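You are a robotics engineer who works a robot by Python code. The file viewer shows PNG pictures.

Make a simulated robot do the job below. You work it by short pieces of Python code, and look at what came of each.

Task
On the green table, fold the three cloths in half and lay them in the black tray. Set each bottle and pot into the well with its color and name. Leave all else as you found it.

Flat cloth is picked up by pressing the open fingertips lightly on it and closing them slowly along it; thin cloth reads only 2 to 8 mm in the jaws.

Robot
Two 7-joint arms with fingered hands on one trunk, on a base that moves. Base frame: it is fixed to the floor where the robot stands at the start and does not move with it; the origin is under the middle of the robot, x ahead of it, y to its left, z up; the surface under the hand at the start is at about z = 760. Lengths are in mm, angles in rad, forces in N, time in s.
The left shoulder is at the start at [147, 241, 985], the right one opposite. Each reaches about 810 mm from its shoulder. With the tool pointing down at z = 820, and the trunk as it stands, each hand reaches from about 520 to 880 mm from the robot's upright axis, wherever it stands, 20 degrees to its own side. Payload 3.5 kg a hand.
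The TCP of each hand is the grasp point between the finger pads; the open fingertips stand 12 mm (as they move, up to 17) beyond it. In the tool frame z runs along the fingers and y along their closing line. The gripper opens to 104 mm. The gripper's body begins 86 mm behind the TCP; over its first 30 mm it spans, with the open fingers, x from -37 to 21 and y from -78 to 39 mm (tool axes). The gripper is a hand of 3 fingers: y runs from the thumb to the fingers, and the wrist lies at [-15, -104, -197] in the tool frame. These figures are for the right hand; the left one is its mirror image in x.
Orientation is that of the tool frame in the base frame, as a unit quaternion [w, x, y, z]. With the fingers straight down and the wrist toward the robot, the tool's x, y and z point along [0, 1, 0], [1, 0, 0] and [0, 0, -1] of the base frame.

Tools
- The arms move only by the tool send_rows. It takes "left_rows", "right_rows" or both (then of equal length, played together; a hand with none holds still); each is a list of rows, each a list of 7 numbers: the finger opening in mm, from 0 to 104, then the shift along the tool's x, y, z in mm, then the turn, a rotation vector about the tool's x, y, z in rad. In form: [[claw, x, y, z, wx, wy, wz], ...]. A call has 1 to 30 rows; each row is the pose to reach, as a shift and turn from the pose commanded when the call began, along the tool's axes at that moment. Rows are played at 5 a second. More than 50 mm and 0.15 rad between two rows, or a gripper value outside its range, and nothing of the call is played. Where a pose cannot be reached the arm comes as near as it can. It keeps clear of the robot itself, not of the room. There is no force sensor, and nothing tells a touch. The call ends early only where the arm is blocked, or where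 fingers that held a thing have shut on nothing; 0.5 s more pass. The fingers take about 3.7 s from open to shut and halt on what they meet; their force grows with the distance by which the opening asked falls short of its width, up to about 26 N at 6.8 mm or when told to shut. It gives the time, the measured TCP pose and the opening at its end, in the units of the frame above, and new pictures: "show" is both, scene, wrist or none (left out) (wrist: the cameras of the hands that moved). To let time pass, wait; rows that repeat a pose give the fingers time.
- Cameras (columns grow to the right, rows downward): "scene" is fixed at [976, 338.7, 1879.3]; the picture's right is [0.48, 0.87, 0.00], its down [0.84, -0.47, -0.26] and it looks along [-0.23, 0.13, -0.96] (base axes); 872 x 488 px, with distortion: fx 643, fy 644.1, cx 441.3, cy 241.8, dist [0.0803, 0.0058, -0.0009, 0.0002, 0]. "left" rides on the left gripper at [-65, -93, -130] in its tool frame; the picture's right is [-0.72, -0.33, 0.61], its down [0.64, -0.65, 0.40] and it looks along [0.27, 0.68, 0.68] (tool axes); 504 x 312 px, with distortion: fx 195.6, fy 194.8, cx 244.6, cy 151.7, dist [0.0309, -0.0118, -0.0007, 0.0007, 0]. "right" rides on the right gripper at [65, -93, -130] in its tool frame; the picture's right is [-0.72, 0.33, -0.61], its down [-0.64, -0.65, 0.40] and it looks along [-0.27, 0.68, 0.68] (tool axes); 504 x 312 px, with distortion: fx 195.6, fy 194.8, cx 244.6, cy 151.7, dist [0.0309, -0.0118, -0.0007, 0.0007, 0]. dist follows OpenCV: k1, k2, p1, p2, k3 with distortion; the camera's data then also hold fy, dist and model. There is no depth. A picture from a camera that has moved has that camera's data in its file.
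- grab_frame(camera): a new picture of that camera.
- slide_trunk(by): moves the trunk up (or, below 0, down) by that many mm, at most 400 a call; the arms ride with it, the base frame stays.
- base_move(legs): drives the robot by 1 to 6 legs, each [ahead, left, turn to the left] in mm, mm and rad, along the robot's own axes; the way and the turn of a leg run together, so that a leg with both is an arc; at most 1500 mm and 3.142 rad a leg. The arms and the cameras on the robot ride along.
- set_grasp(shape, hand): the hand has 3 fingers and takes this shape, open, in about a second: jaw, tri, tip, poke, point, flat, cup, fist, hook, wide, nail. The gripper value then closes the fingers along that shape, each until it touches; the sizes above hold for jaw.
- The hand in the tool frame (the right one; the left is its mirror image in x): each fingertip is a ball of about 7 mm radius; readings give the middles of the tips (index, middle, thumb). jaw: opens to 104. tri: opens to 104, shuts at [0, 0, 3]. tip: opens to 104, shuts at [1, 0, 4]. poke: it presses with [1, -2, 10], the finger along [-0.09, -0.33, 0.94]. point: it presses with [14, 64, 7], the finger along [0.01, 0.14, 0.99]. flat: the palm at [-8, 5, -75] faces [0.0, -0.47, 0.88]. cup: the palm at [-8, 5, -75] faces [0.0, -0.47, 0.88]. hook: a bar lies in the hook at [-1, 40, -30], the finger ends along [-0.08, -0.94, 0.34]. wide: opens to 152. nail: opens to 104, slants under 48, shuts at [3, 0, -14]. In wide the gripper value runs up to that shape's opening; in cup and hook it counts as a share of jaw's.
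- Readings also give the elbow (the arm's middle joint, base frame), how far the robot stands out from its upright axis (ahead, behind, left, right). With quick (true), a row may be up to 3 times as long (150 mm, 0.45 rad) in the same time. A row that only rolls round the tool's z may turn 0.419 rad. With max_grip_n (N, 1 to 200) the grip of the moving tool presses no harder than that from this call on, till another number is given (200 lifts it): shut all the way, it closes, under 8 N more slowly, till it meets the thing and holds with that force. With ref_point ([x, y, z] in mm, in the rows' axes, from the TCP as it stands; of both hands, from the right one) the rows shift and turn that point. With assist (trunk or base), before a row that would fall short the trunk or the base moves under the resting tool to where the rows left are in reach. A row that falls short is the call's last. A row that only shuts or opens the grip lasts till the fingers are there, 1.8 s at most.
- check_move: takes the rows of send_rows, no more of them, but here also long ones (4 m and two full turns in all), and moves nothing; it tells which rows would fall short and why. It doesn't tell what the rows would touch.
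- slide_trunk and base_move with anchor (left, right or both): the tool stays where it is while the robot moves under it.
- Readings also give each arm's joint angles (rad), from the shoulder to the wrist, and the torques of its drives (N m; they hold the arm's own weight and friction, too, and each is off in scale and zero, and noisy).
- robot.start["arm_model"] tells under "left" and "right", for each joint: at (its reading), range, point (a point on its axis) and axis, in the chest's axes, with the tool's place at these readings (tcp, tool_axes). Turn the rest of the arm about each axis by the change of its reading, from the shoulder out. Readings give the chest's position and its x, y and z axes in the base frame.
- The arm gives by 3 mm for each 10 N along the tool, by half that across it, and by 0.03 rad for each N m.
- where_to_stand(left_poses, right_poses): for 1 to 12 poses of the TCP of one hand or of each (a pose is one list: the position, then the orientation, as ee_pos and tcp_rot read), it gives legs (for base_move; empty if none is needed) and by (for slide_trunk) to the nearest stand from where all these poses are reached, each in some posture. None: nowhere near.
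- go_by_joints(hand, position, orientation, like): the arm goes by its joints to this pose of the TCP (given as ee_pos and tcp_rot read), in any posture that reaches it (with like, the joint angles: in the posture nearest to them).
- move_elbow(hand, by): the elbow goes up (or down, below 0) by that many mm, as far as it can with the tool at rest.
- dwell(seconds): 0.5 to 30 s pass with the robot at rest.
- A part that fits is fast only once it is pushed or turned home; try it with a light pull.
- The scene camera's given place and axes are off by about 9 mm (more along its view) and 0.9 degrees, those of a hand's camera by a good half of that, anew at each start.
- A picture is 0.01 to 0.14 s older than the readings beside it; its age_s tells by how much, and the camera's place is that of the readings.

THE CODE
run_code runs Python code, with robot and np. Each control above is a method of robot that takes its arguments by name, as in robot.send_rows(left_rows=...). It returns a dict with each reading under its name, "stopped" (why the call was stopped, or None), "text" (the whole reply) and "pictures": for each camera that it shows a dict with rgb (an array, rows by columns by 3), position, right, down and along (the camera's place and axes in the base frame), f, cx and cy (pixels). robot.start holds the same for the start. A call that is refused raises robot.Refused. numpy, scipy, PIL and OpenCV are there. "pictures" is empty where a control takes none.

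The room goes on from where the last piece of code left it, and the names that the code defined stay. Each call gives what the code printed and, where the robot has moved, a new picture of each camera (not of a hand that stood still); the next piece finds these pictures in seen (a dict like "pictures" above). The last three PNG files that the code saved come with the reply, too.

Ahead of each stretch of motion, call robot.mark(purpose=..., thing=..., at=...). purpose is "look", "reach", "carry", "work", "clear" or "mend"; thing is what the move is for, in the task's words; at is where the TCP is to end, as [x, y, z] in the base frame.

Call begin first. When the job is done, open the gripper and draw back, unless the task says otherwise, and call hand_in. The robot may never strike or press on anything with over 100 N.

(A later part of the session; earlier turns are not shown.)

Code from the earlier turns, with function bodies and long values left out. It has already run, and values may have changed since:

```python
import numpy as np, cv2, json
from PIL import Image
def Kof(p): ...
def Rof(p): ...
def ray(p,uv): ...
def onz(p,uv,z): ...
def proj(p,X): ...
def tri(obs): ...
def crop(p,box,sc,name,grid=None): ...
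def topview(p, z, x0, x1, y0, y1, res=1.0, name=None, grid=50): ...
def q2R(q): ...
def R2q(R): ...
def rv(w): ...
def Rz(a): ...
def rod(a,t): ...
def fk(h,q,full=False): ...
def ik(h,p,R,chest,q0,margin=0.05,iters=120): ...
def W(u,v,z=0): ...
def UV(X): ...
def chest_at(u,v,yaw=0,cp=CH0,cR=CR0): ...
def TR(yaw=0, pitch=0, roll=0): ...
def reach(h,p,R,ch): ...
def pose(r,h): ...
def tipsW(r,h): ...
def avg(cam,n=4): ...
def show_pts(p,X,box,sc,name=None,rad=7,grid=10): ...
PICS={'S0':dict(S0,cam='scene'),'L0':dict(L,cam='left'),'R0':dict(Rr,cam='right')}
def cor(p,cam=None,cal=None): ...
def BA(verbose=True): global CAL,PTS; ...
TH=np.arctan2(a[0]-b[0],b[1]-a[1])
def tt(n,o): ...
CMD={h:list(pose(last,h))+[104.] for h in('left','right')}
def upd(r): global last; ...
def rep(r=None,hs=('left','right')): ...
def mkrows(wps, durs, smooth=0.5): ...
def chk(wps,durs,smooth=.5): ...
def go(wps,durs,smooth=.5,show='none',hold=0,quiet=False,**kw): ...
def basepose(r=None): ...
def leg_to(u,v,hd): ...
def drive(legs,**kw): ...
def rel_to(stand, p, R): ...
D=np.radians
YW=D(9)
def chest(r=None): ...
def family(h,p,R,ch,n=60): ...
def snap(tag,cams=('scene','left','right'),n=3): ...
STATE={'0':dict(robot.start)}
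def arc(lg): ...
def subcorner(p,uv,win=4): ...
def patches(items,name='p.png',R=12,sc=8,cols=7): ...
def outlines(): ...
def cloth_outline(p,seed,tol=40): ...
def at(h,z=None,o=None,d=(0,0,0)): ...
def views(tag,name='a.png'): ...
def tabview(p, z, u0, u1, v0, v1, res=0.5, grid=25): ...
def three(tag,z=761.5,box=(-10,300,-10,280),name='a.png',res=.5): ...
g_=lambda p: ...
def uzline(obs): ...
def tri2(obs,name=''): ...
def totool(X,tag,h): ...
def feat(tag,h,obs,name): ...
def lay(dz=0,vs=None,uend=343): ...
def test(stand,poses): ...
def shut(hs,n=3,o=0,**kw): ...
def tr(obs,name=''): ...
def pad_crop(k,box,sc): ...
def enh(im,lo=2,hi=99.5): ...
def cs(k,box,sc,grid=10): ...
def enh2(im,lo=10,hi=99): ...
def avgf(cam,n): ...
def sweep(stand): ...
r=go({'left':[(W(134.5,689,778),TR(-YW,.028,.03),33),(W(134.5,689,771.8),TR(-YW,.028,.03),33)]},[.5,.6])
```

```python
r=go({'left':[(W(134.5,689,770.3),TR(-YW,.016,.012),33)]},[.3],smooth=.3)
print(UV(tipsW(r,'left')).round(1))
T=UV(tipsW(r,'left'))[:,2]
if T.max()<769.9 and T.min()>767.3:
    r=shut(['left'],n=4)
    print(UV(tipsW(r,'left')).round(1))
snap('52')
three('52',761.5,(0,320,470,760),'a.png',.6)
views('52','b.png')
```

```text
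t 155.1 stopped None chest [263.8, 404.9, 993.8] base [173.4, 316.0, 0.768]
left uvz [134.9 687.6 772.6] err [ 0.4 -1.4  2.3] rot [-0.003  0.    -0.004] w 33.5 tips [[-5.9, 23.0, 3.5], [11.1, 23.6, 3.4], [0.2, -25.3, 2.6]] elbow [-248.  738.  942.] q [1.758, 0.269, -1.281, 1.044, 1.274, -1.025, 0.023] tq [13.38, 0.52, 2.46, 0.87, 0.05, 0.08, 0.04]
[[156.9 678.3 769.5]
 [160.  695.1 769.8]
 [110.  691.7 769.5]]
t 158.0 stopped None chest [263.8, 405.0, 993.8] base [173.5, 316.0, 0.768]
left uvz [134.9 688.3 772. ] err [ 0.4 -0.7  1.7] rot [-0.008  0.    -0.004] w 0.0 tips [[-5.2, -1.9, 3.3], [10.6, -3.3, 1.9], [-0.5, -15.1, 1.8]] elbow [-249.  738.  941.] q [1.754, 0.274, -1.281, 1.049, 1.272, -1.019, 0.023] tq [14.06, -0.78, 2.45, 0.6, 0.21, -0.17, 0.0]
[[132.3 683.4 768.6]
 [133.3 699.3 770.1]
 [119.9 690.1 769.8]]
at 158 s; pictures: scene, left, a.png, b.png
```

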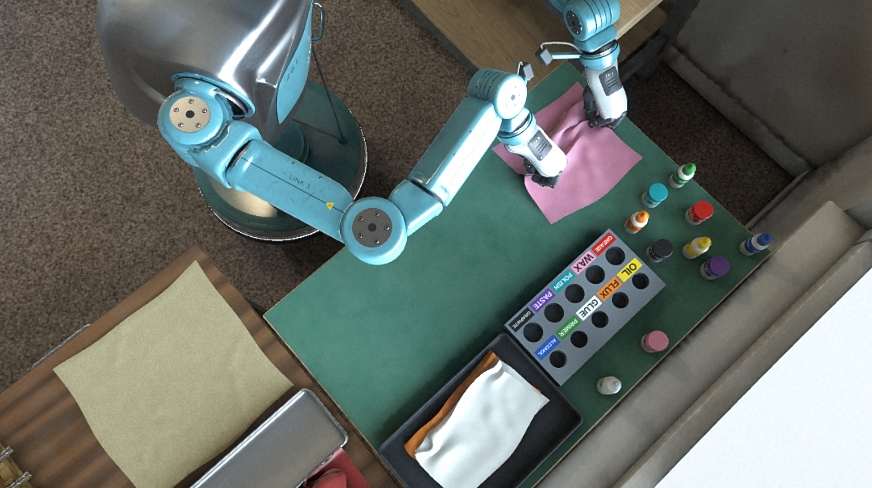

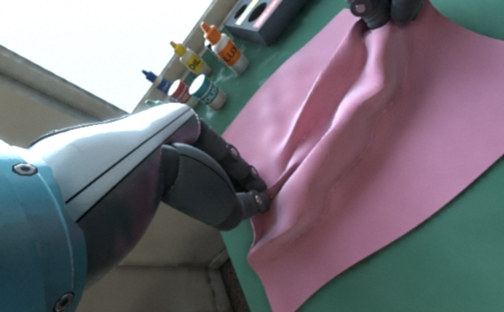

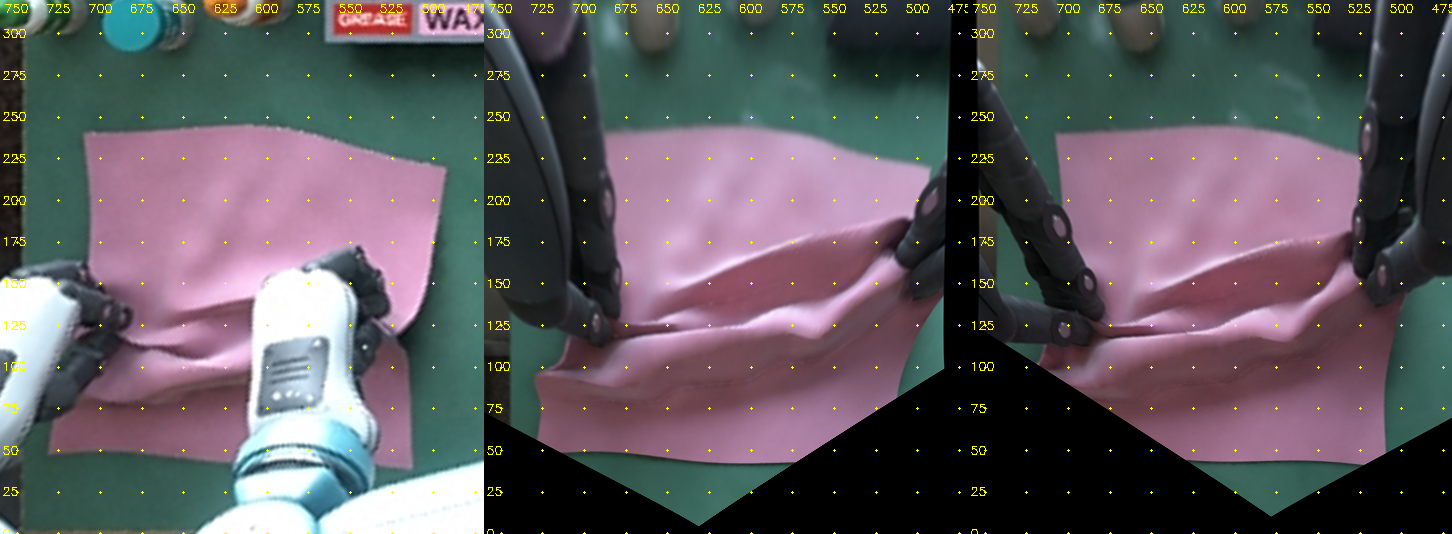

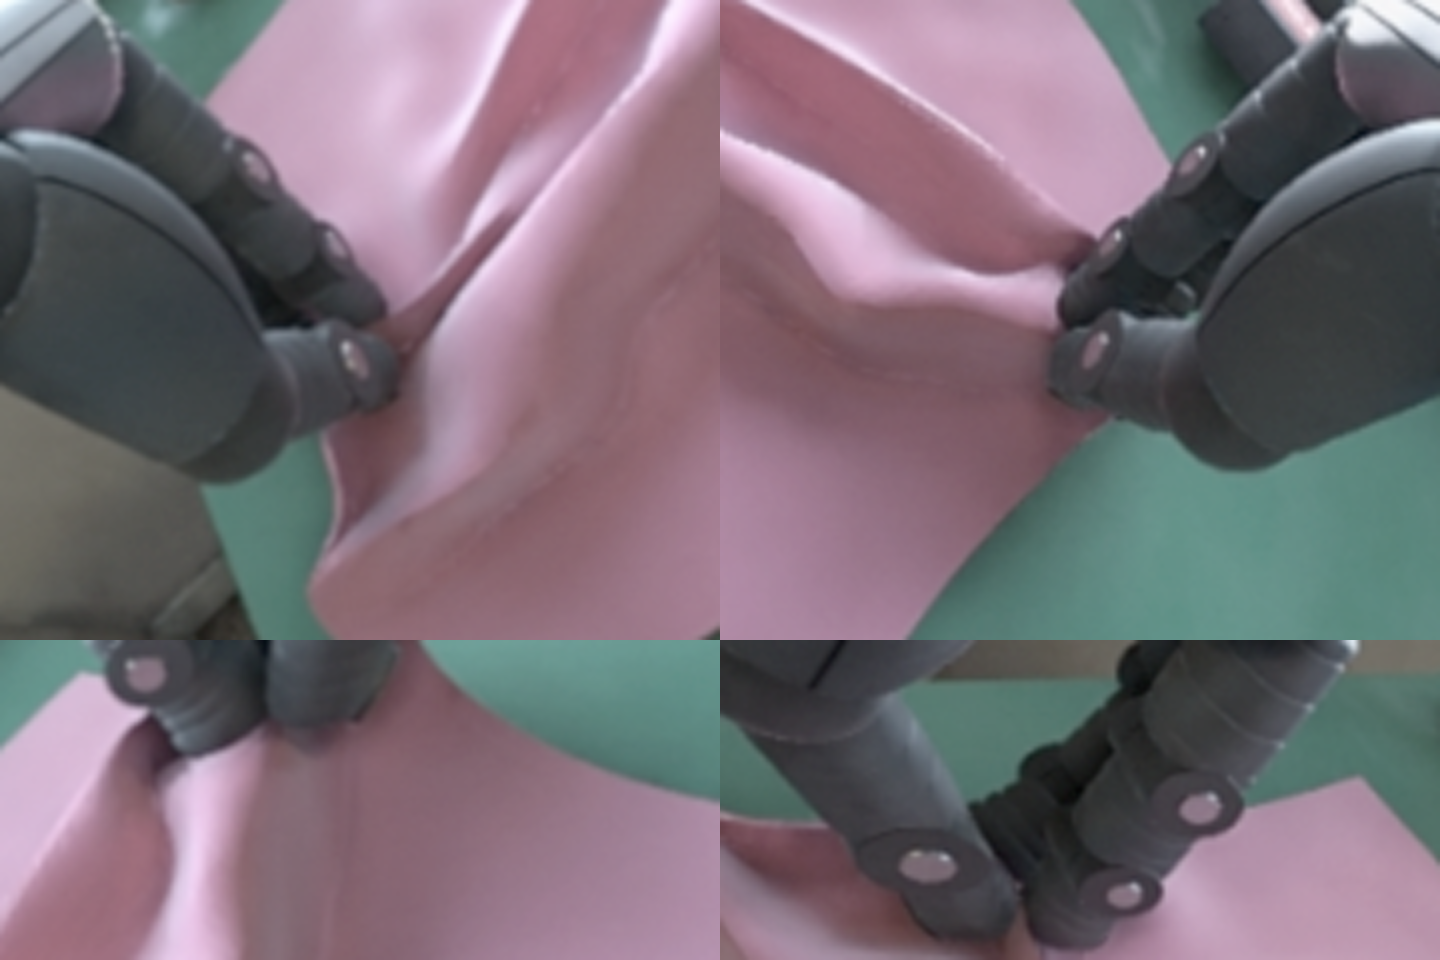

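```python
robot.mark(purpose='work',thing='pink cloth',at=W(140,690,850).tolist())
r=go({'left':[(W(135,689,790),TR(-YW,.03),0),(W(140,690,850),TR(-YW,.1),0)],'right':[(W(140,528,803),TR(YW,.02),0),(W(140,520,845),TR(YW,.1),0)]},[.8,1.1])
snap('53')
three('53',761.5,(0,320,470,760),'a.png',.6)
views('53','b.png')
```

```text
t 160.8 stopped None chest [264.1, 405.3, 993.7] base [173.4, 316.0, 0.768]
left uvz [139.8 689.2 849. ] err [-0.2 -0.8 -1. ] rot [-0.    -0.001 -0.003] w 0.0 tips [[-6.1, -0.9, 3.2], [11.4, -3.1, 2.5], [-0.5, -15.1, 1.8]] elbow [-252.  746.  969.] q [1.84, 0.297, -1.197, 1.091, 1.304, -1.086, 0.035] tq [18.51, 0.06, 4.38, 0.64, 0.08, 0.55, 0.0]
right uvz [140.  520.1 843.3] err [ 0.   0.1 -1.7] rot [ 0.003  0.001 -0.005] w 0.0 tips [[5.9, -0.6, 2.1], [-10.9, 1.3, 3.3], [-0.4, -12.4, 2.3]] elbow [ 77. 214. 986.] q [1.916, 0.365, -1.41, 1.682, 0.82, -1.782, 1.569] tq [13.03, 0.39, 6.0, 0.44, -0.64, -0.22, 0.08]
at 161 s; pictures: scene, right, left, a.png, b.png
```

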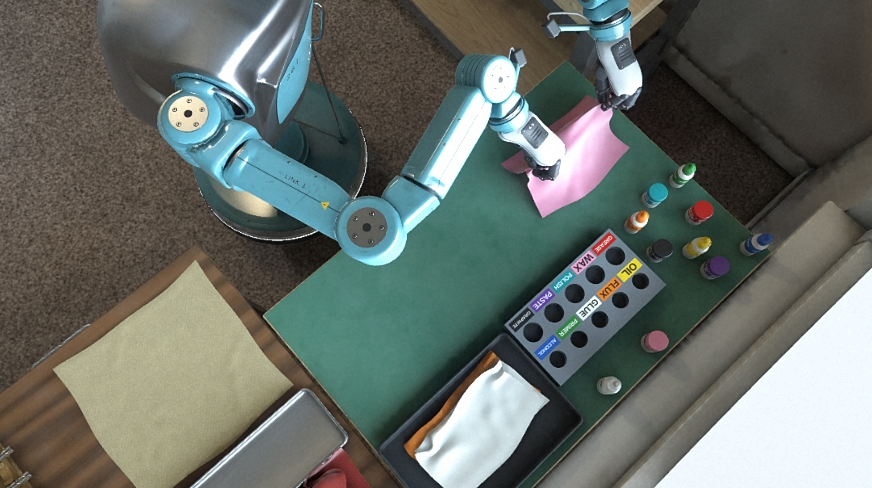

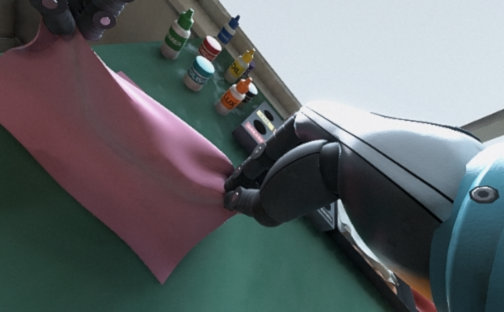

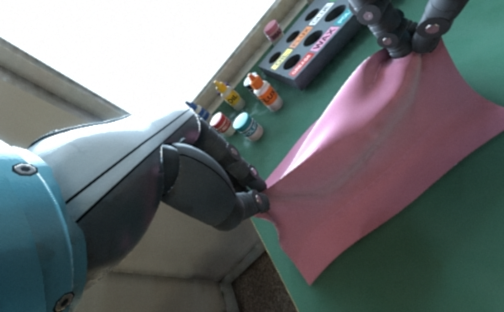

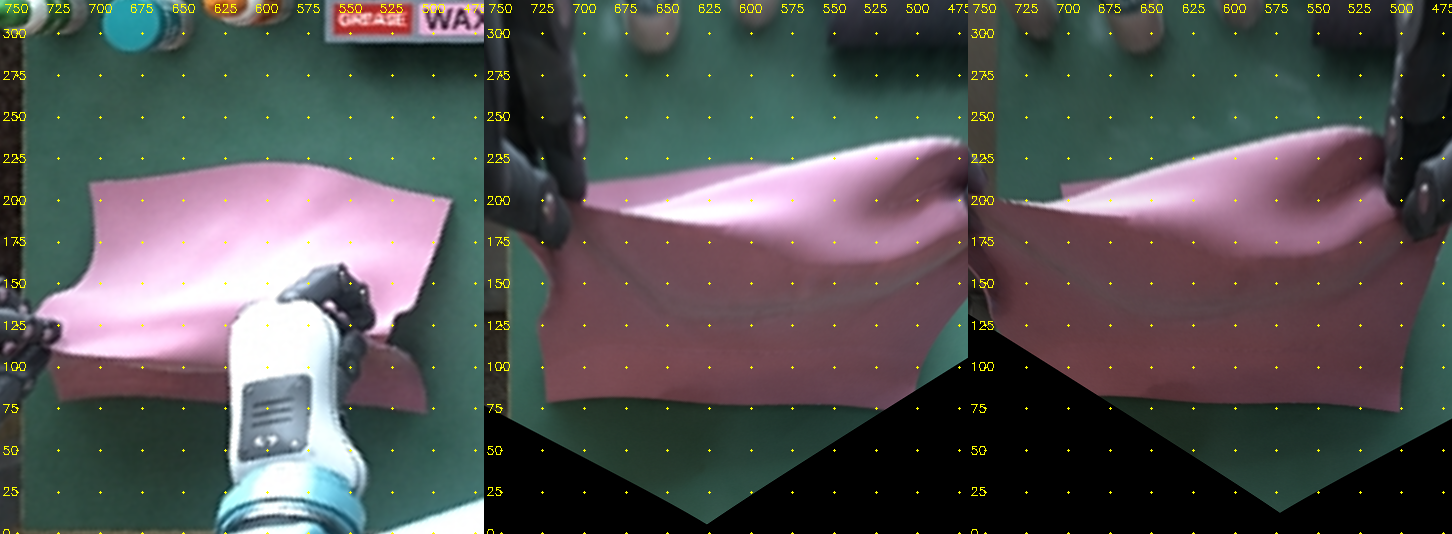

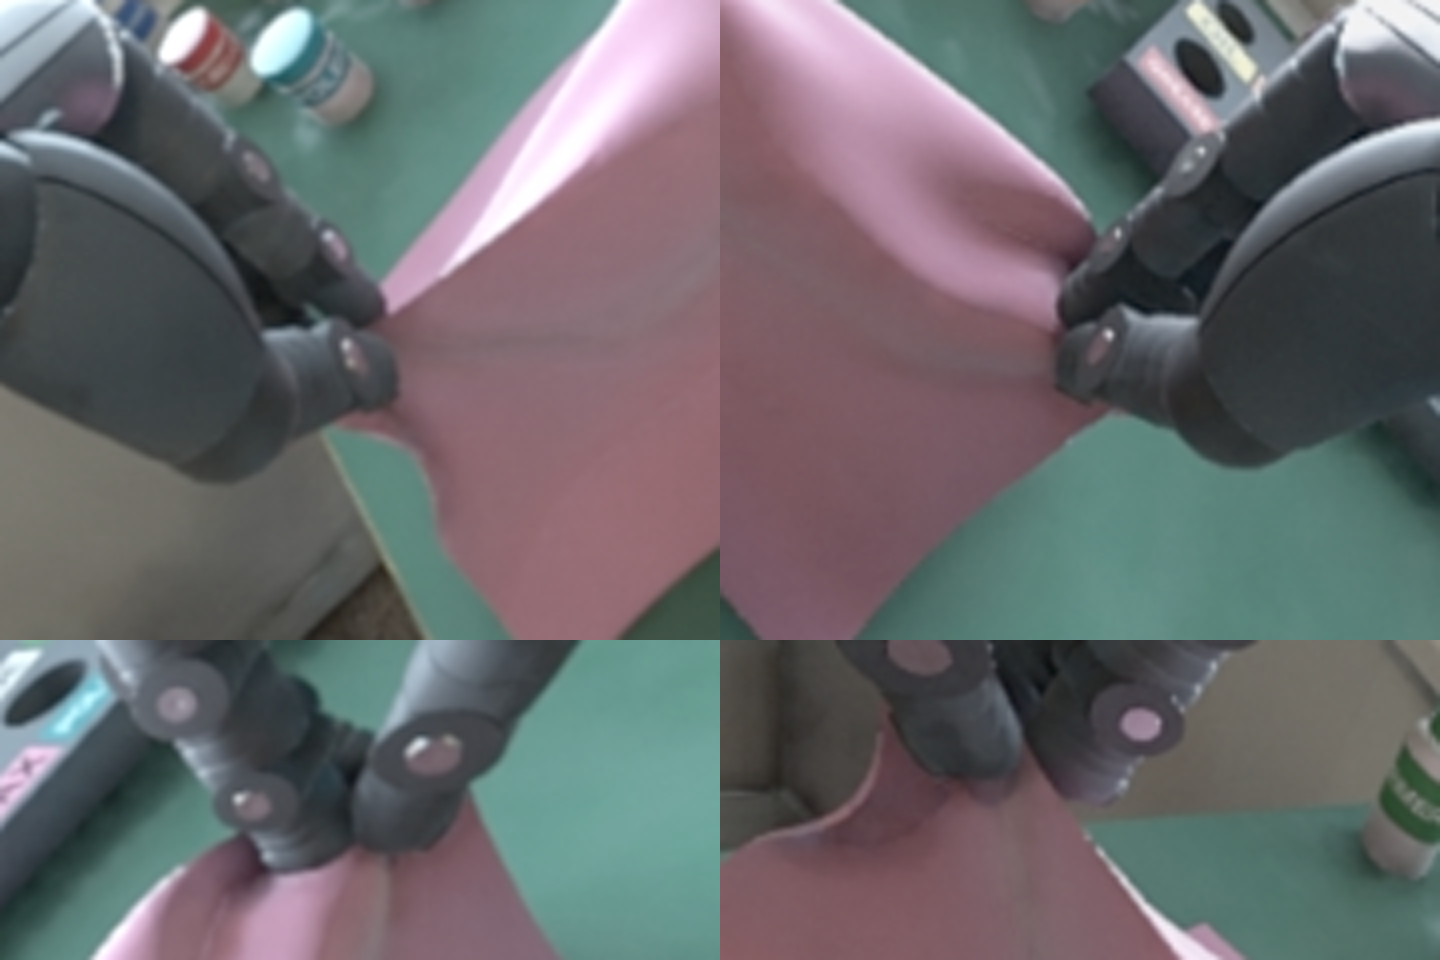

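```python
dY=D(34.4)
pl=W(121,624,932);pr=W(220,479,925)
print(np.linalg.norm(pl-pr))
robot.mark(purpose='carry',thing='pink cloth',at=pl.tolist())
mid=(W(140,690,0)+W(140,520,0))/2;end=(pl+pr)/2;end[2]=0
wl=[];wr=[]
for f,zl,zr in [(.08,895,888),(.5,925,918),(1,932,925)]:
    c=mid+(end-mid)*f;a=dY*f;s=Rz(TH+a)@np.array([0,(172+3.5*f)/2,0])
    wl.append((c+s+[0,0,zl],TR(-YW+a,.1+.15*f),0));wr.append((c-s+[0,0,zr],TR(YW+a,.1+.15*f),0))
r=go({'left':wl,'right':wr},[.8,.9,1.0],hold=2)
snap('54')
Image.fromarray(np.hstack([cv2.resize((255*(PICS[k]['rgb']/255)**.7).astype('u1'),None,fx=1.7,fy=1.7,interpolation=cv2.INTER_CUBIC) for k in('L54','R54')])).save('c.png')
crop(PICS['S54'],(470,50,690,230),5,'a.png',20)
```

```text
175.71283390805573
t 164.5 stopped None chest [264.2, 405.4, 993.4] base [173.4, 316.0, 0.768]
left uvz [120.9 622.7 930.5] err [-0.  -1.2 -1.5] rot [-0.001 -0.001 -0.005] w 0.0 tips [[-6.1, -0.9, 3.2], [11.4, -3.1, 2.5], [-0.7, -14.3, 1.5]] elbow [-239.  730. 1021.] q [2.028, 0.236, -1.333, 1.51, 0.831, -1.447, 1.122] tq [16.45, 1.01, 5.06, -0.84, -0.55, 0.01, -0.1]
right uvz [220.  479.7 922.9] err [-0.1  0.6 -2.1] rot [ 0.001  0.004 -0.005] w 0.0 tips [[6.5, -1.2, 3.0], [-10.9, 1.3, 3.3], [-0.3, -11.1, 1.9]] elbow [ 89. 101. 999.] q [1.948, 0.737, -1.253, 1.716, 1.009, -1.237, 0.791] tq [12.33, 1.19, 5.79, -1.37, -0.89, 0.16, -0.07]
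at 166 s; pictures: scene, right, left, c.png, a.png
```

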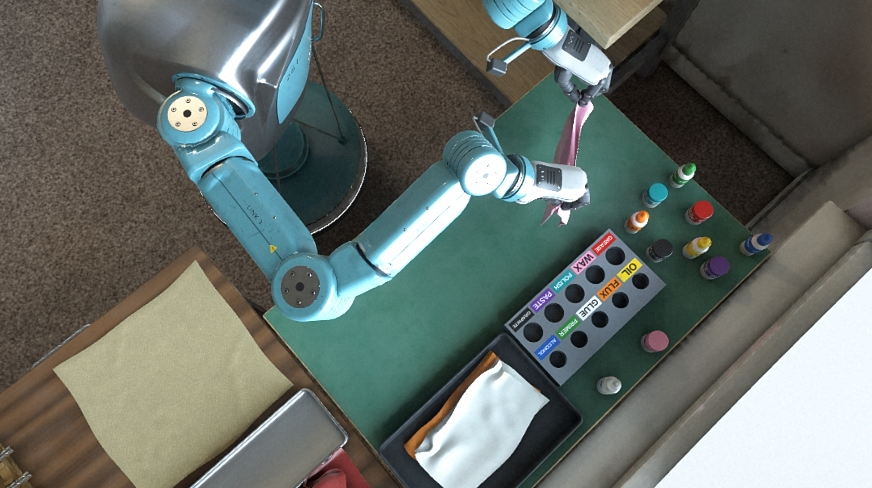

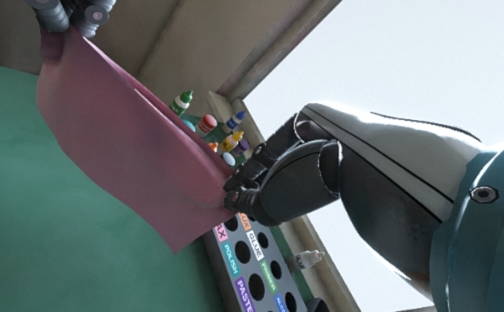

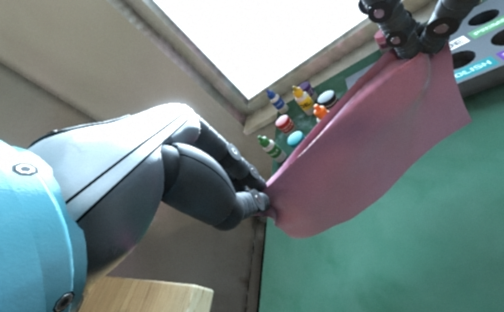

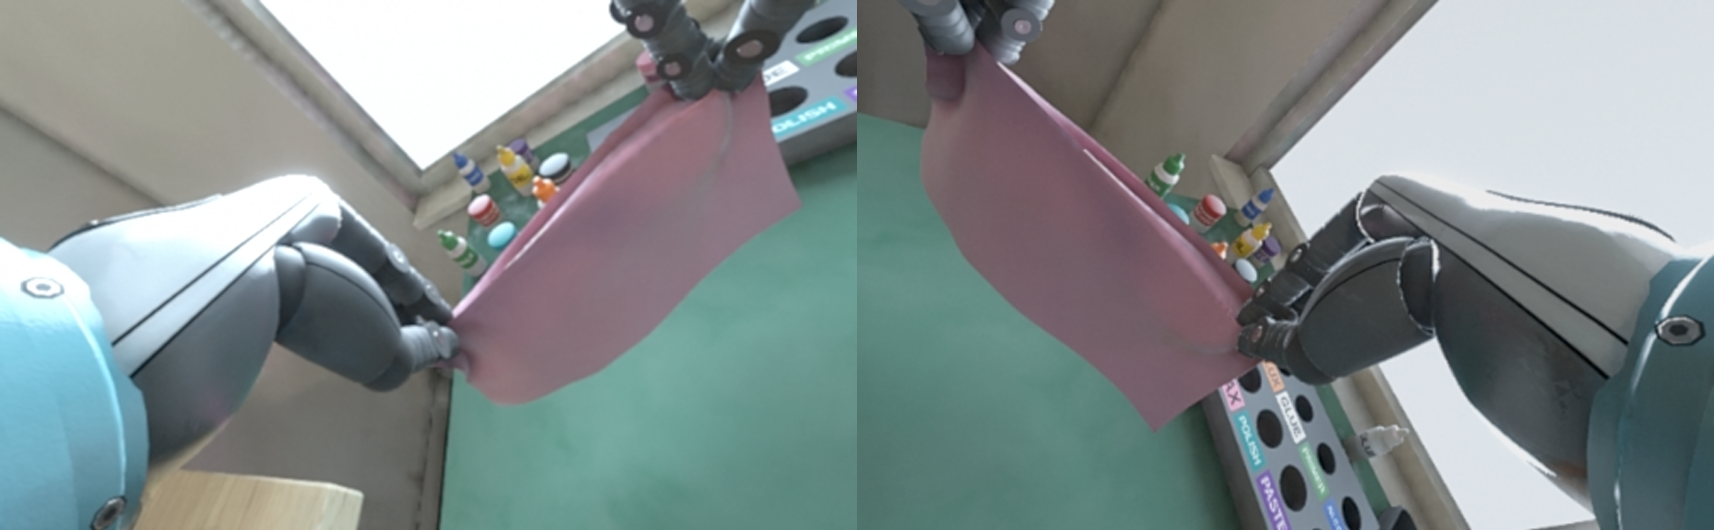

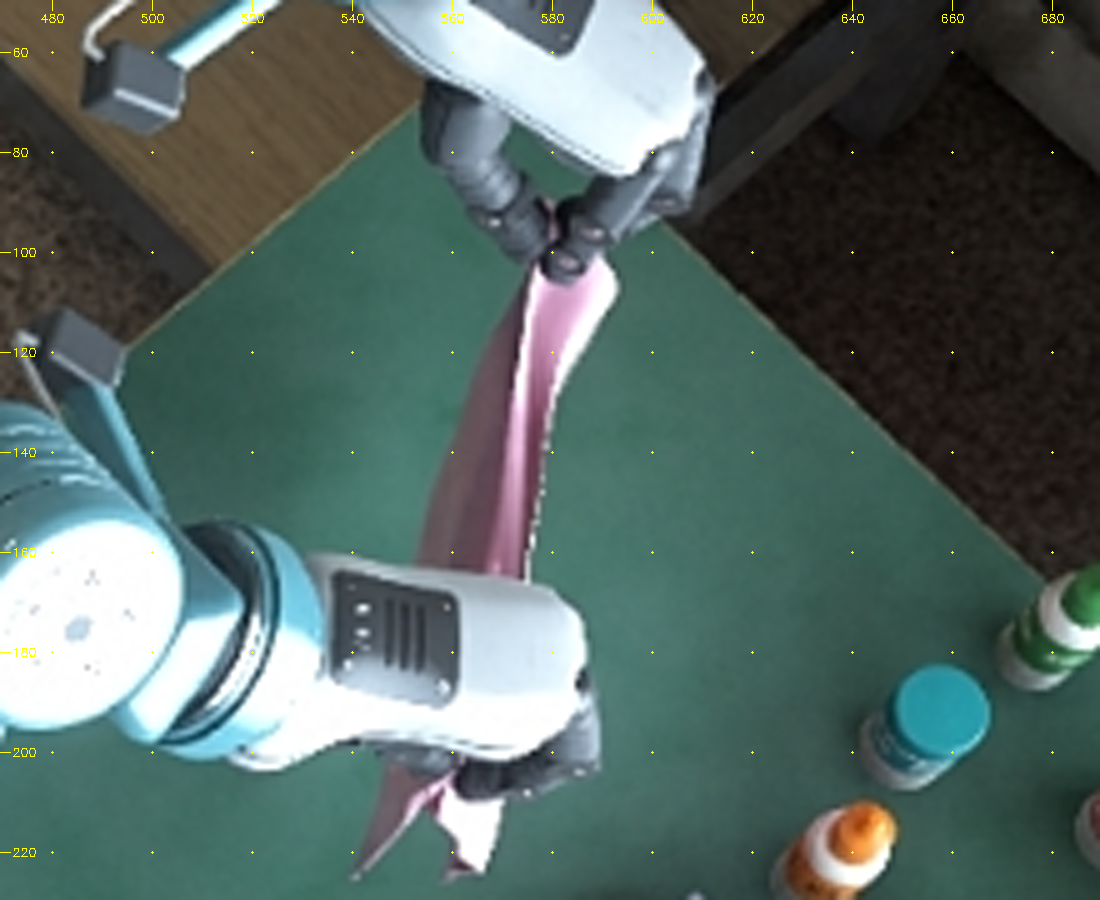

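```python
tr([('L54',(471,121)),('R54',(175,254)),('S54',(540.5,225))],'near right corner')
robot.mark(purpose='carry',thing='pink cloth',at=W(304,238,932).tolist())
r=drive([arc(leg_to(-389,260,D(-2.5)))])
snap('55')
Image.fromarray(np.hstack([cv2.resize((255*(PICS[k]['rgb']/255)**.7).astype('u1'),None,fx=1.7,fy=1.7,interpolation=cv2.INTER_CUBIC) for k in('L55','R55')])).save('c.png')
crop(PICS['S55'],(340,280,600,488),4,'a.png',20)
```

```text
near right corner [213.5 457.9 813.1] [array([-1. , -0.7]), array([-0.4, -1.9]), array([-1.3,  0.7])]
base uv [-395.3  261.     0. ] hd -1.98
t 167.7 stopped None chest [368.9, 361.6, 993.5] base [239.2, 338.1, 0.176]
left uvz [301.  239.4 930.7] err [-0.7 -0.9 -1.5] rot [-0.001  0.    -0.005] w 0.0 tips [[-6.1, -0.9, 3.2], [11.4, -3.1, 2.5], [-0.7, -14.3, 1.5]] elbow [  63.  529. 1021.] q [2.028, 0.236, -1.333, 1.508, 0.831, -1.447, 1.122] tq [15.75, 1.86, 4.97, -0.17, -0.66, 0.02, -0.02]
right uvz [302.8  65.5 923.2] err [ 0.2  0.5 -2.1] rot [ 0.001  0.005 -0.004] w 0.0 tips [[6.5, -1.2, 3.0], [-7.8, 3.3, 3.9], [-0.3, -11.1, 1.9]] elbow [ -17. -175.  999.] q [1.948, 0.737, -1.253, 1.716, 1.009, -1.237, 0.792] tq [12.92, 0.62, 5.69, -1.19, -0.87, -0.05, 0.03]
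at 169 s; pictures: scene, right, left, c.png, a.png
```

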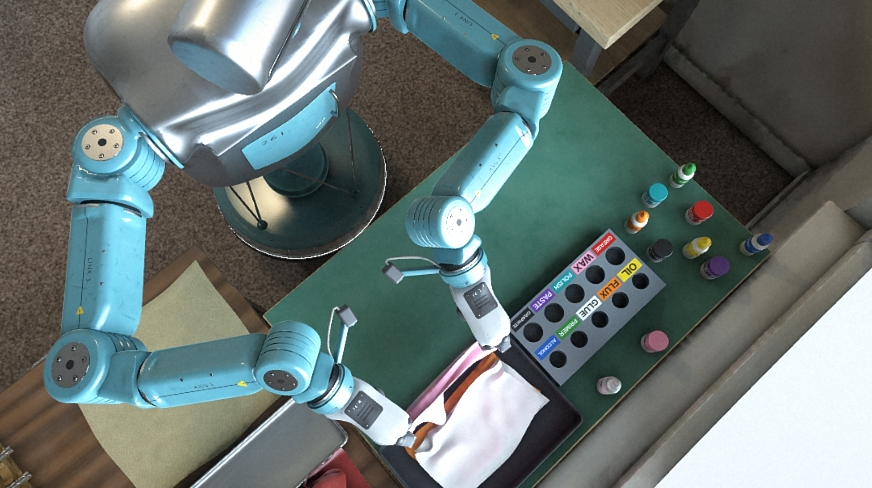

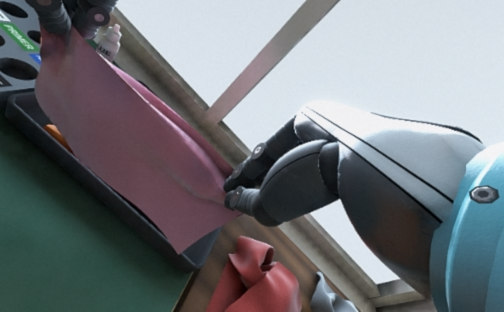

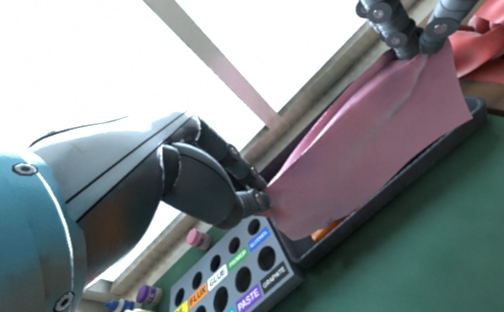

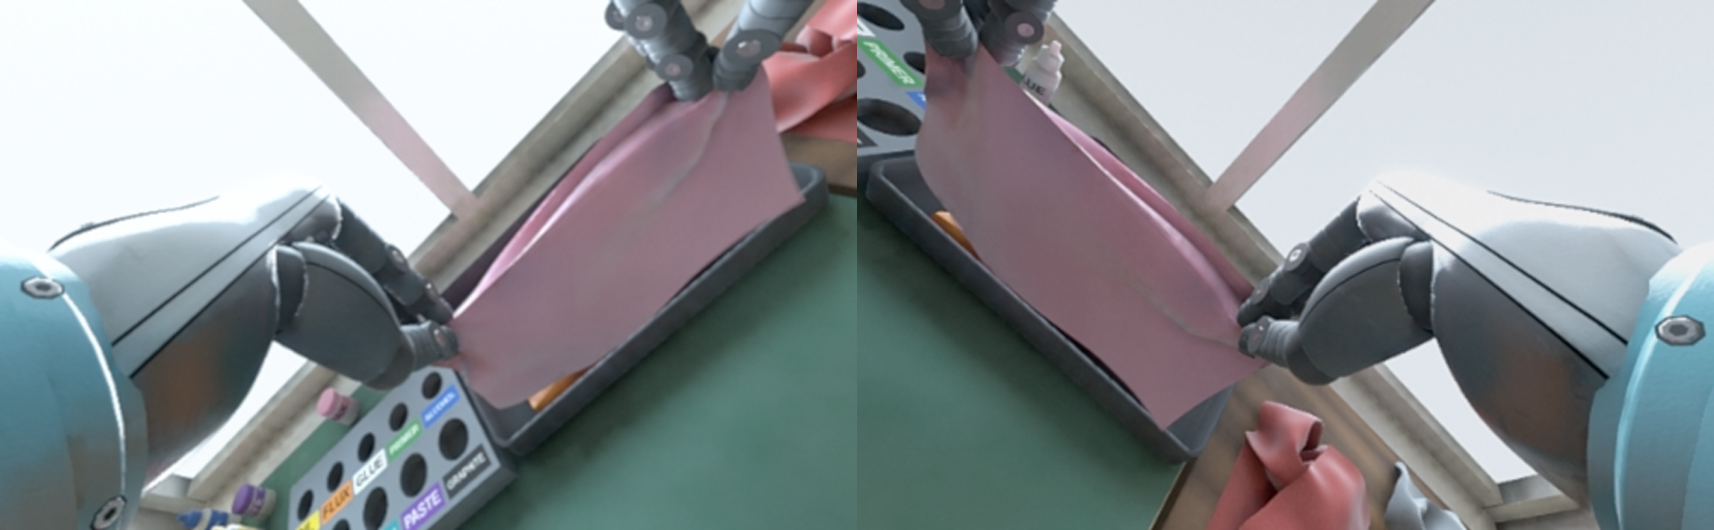

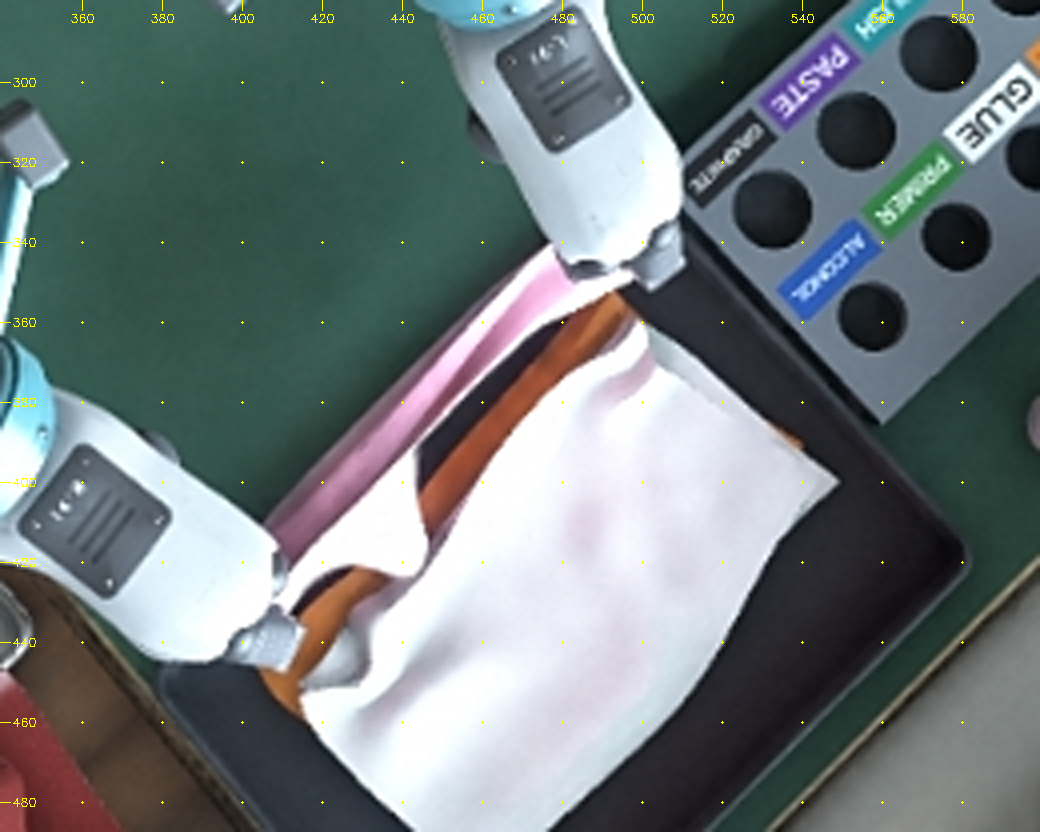

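```python
b,a=basepose();st=(UV(b)[0],UV(b)[1],a-TH)
for u,z,p in [(465,910,.5),(475,910,.55),(480,910,.6),(485,910,.65)]:
    test(st,[('left',W(u,240,z),TR(-YW,p)),('right',W(u,65,z-6),TR(YW,p))])
for k in ['38','39','40']:
    print(k,[UV(pose(STATE[k],h)[0]).round() for h in('left','right')])
Image.fromarray(np.hstack([tabview(cor(PICS[k]),770,280,510,-10,310,.6) for k in('S54','L40','R40')])).save('a.png')
```

```text
(np.float64(-395.32167494684796), np.float64(261.04522285491277)) -2
   l 0 el[59, 447, 995] j2 -0.04 j4 0.67 j6 -0.81
   r 0 el[29, -87, 982] j2 0.40 j4 0.96 j6 -0.69
(np.float64(-395.32167494684796), np.float64(261.04522285491277)) -2
   l 0 el[59, 443, 991] j2 -0.05 j4 0.63 j6 -0.74
   r 0 el[30, -83, 978] j2 0.39 j4 0.92 j6 -0.62
(np.float64(-395.32167494684796), np.float64(261.04522285491277)) -2
   l 0 el[59, 446, 986] j2 -0.04 j4 0.65 j6 -0.71
   r 0 el[29, -84, 973] j2 0.39 j4 0.93 j6 -0.57
(np.float64(-395.32167494684796), np.float64(261.04522285491277)) -2
   l 0 el[59, 448, 981] j2 -0.03 j4 0.66 j6 -0.67
   r 0 el[29, -85, 967] j2 0.40 j4 0.94 j6 -0.52
38 [array([465., 237., 903.]), array([465.,  65., 885.])]
39 [array([348., 237., 783.]), array([364.,  66., 783.])]
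40 [array([322., 236., 833.]), array([319.,  66., 833.])]
at 169 s; pictures: a.png
```

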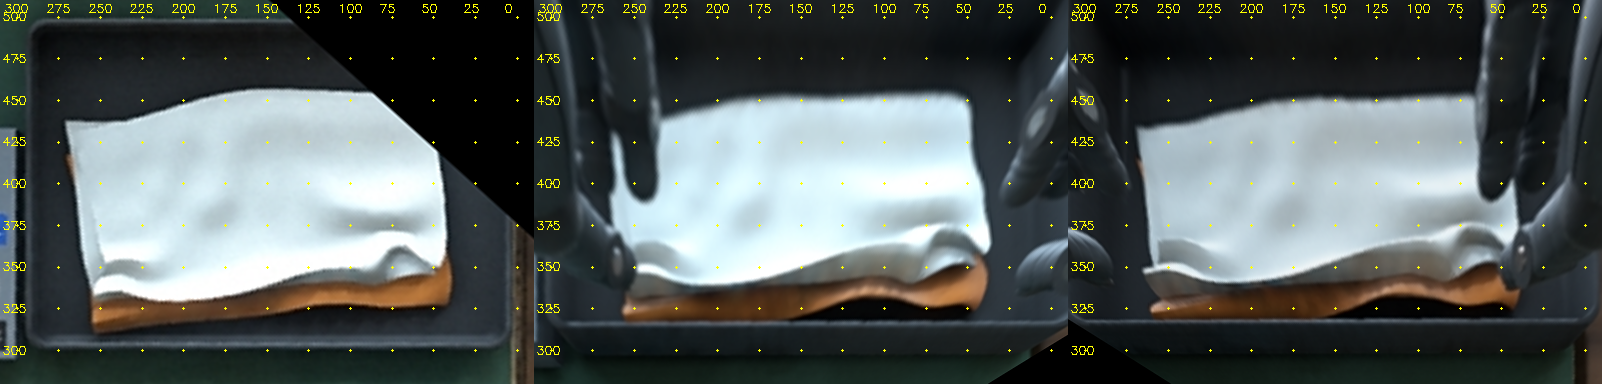

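```python
robot.mark(purpose='carry',thing='pink cloth',at=W(361,240,791).tolist())
def both(u,z,p,du=0,dz=0,o=0): return (W(u,240,z),TR(-YW,p),o),(W(u+du,65,z+dz),TR(YW,p),o)
P=[both(400,930,.43,0,-7),both(476,912,.6,0,-7),both(474,893,.59,0,-7)]
r=go({'left':[p[0] for p in P],'right':[p[1] for p in P]},[1.0,1.0,.5])
snap('56')
Image.fromarray(np.hstack([cv2.resize((255*(PICS[k]['rgb']/255)**.7).astype('u1'),None,fx=1.7,fy=1.7,interpolation=cv2.INTER_CUBIC) for k in('L56','R56')])).save('c.png')
crop(PICS['S56'],(380,320,620,488),4,'a.png',20)
```

```text
t 172.0 stopped None chest [368.9, 361.3, 994.2] base [239.3, 338.1, 0.174]
left uvz [473.9 239.4 891.8] err [-0.1 -0.6 -1.2] rot [-0.003  0.002 -0.005] w 0.0 tips [[-6.1, -0.9, 3.2], [9.6, -3.4, 3.8], [-0.7, -14.3, 1.5]] elbow [ 64. 458. 979.] q [1.892, 0.002, -1.408, 0.754, 0.466, -0.74, 1.04] tq [18.3, 0.23, 3.24, -0.08, -0.42, 0.27, -0.01]
right uvz [474.6  65.9 883.6] err [ 0.6  0.9 -2.4] rot [-0.003  0.011  0.001] w 0.0 tips [[6.5, -1.2, 3.0], [-7.8, 3.3, 3.9], [-0.3, -11.1, 1.9]] elbow [ 28. -92. 956.] q [1.792, 0.422, -1.255, 1.005, 0.707, -0.585, 0.658] tq [15.81, 0.82, 4.78, 1.52, -0.29, 0.83, 0.03]
at 173 s; pictures: scene, right, left, c.png, a.png
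```

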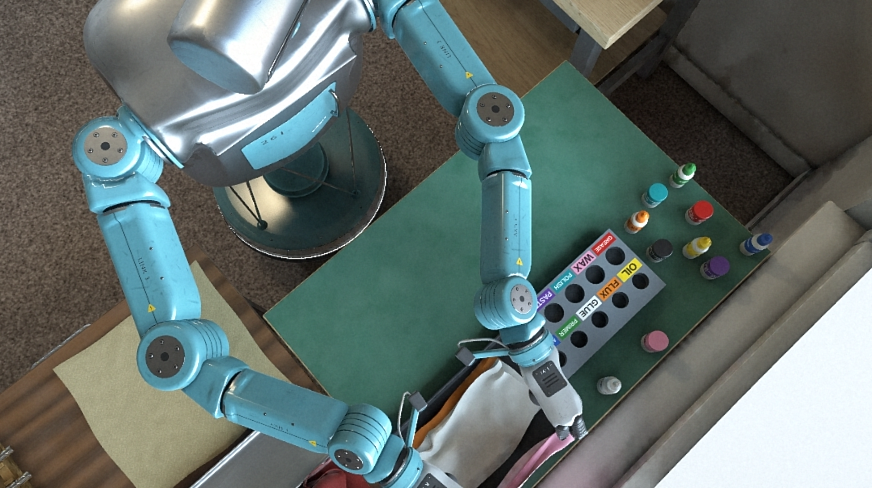

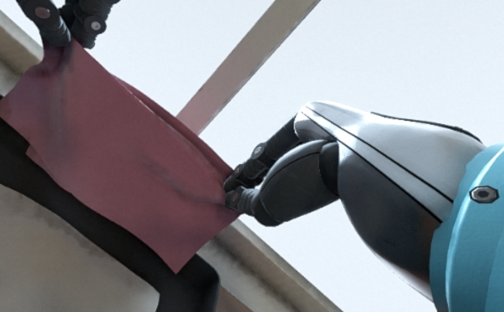

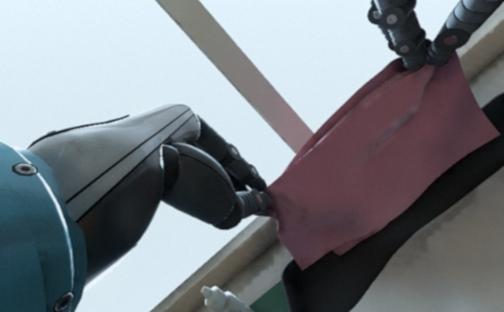

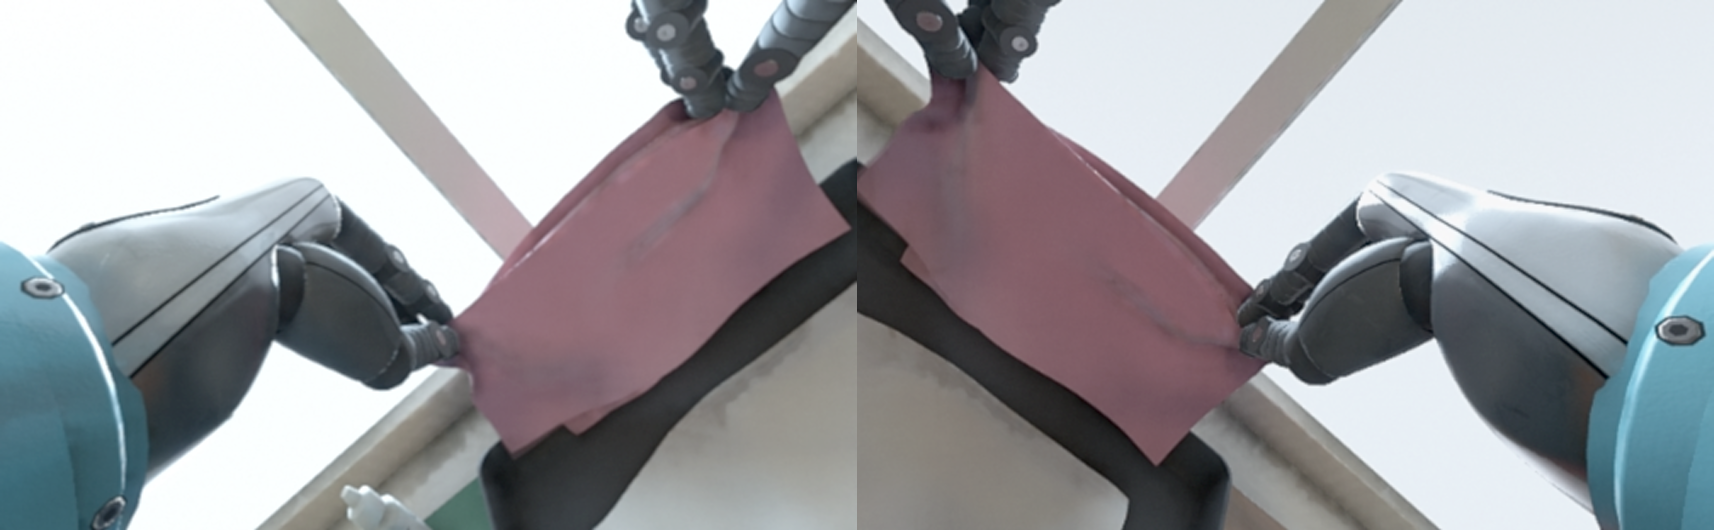

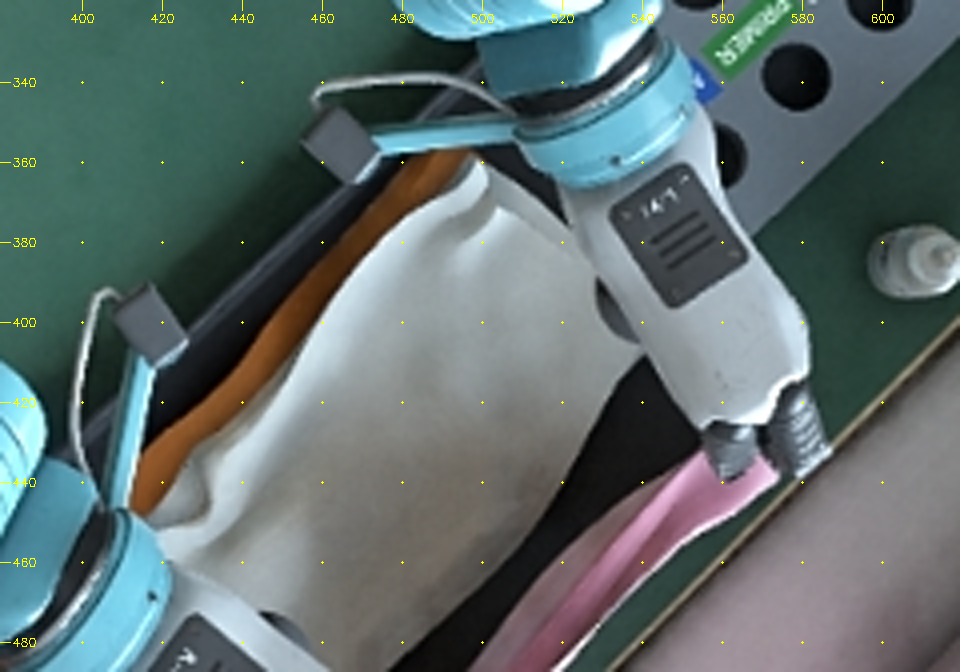

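```python
gm=lambda k,g=.55:(255*(PICS[k]['rgb']/255)**g).astype('u1')
a=crop(gm('L56'),(250,170,400,290),5,None,10);b=crop(gm('R56'),(0,70,150,190),5,None,10)
Image.fromarray(np.hstack([a,b])).save('a.png')
tr([('L56',(340,255.5)),('R56',(26.5,154))],'far left corner')
tr([('L56',(499.5,135)),('R56',(176.5,273.5))],'near right corner')
```

```text
far left corner [487.6 228.7 761.7] [array([-0.4, -0.6]), array([-0.8,  0.4])]
near right corner [480.4  44.9 767.6] [array([-1.2, -0.7]), array([-0.7,  0.9])]
at 173 s; pictures: a.png
```

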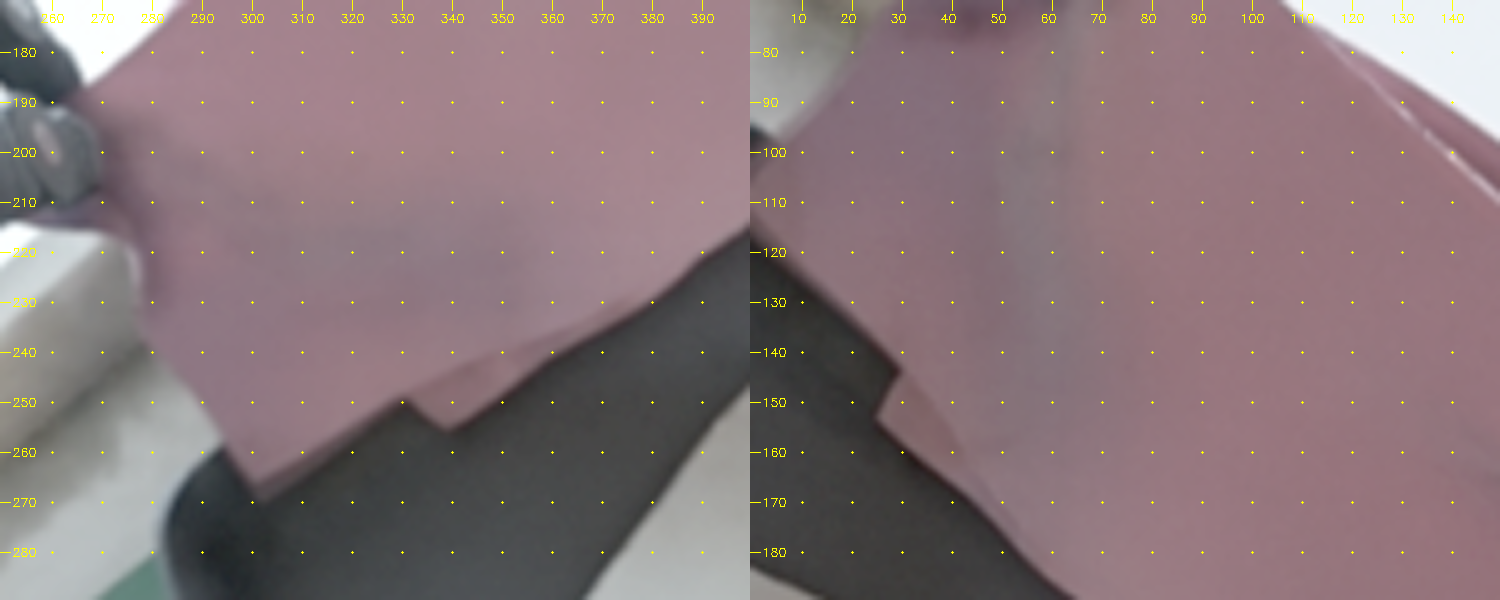

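```python
robot.mark(purpose='carry',thing='pink cloth',at=W(375,240,812).tolist())
P=[both(462,883,.55,0,-7),both(438,863,.49,1,-6),both(405,835,.4,3,-5),both(378,812,.33,5,-3)]
r=go({'left':[p[0] for p in P],'right':[p[1] for p in P]},[.4,.6,.7,.6])
snap('57')
Image.fromarray(np.hstack([cv2.resize((255*(PICS[k]['rgb']/255)**.7).astype('u1'),None,fx=1.7,fy=1.7,interpolation=cv2.INTER_CUBIC) for k in('L57','R57')])).save('c.png')
Image.fromarray(np.hstack([tabview(cor(PICS[k]),770,280,510,-10,310,.6) for k in('S57','L57','R57')])).save('a.png')
```

```text
t 176.2 stopped None chest [369.3, 361.3, 993.4] base [239.3, 338.1, 0.174]
left uvz [378.2 238.6 810.5] err [ 0.2 -1.4 -1.5] rot [-0.003  0.004 -0.006] w 0.0 tips [[-6.1, -0.9, 3.2], [9.6, -3.4, 3.8], [-0.7, -14.3, 1.5]] elbow [ 64. 511. 950.] q [1.801, 0.175, -1.435, 1.239, 0.559, -1.096, 1.124] tq [17.75, 0.62, 4.57, 0.19, -0.48, 0.11, -0.06]
right uvz [383.8  65.9 806.6] err [ 0.8  0.9 -2.4] rot [-0.005  0.007 -0.006] w 0.0 tips [[6.5, -1.2, 3.0], [-7.8, 3.3, 3.9], [-0.3, -11.1, 1.9]] elbow [   1. -143.  935.] q [1.712, 0.607, -1.307, 1.414, 0.747, -0.878, 0.777] tq [13.98, 1.35, 5.28, 1.16, -0.69, 0.36, 0.06]
at 177 s; pictures: scene, right, left, c.png, a.png
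```

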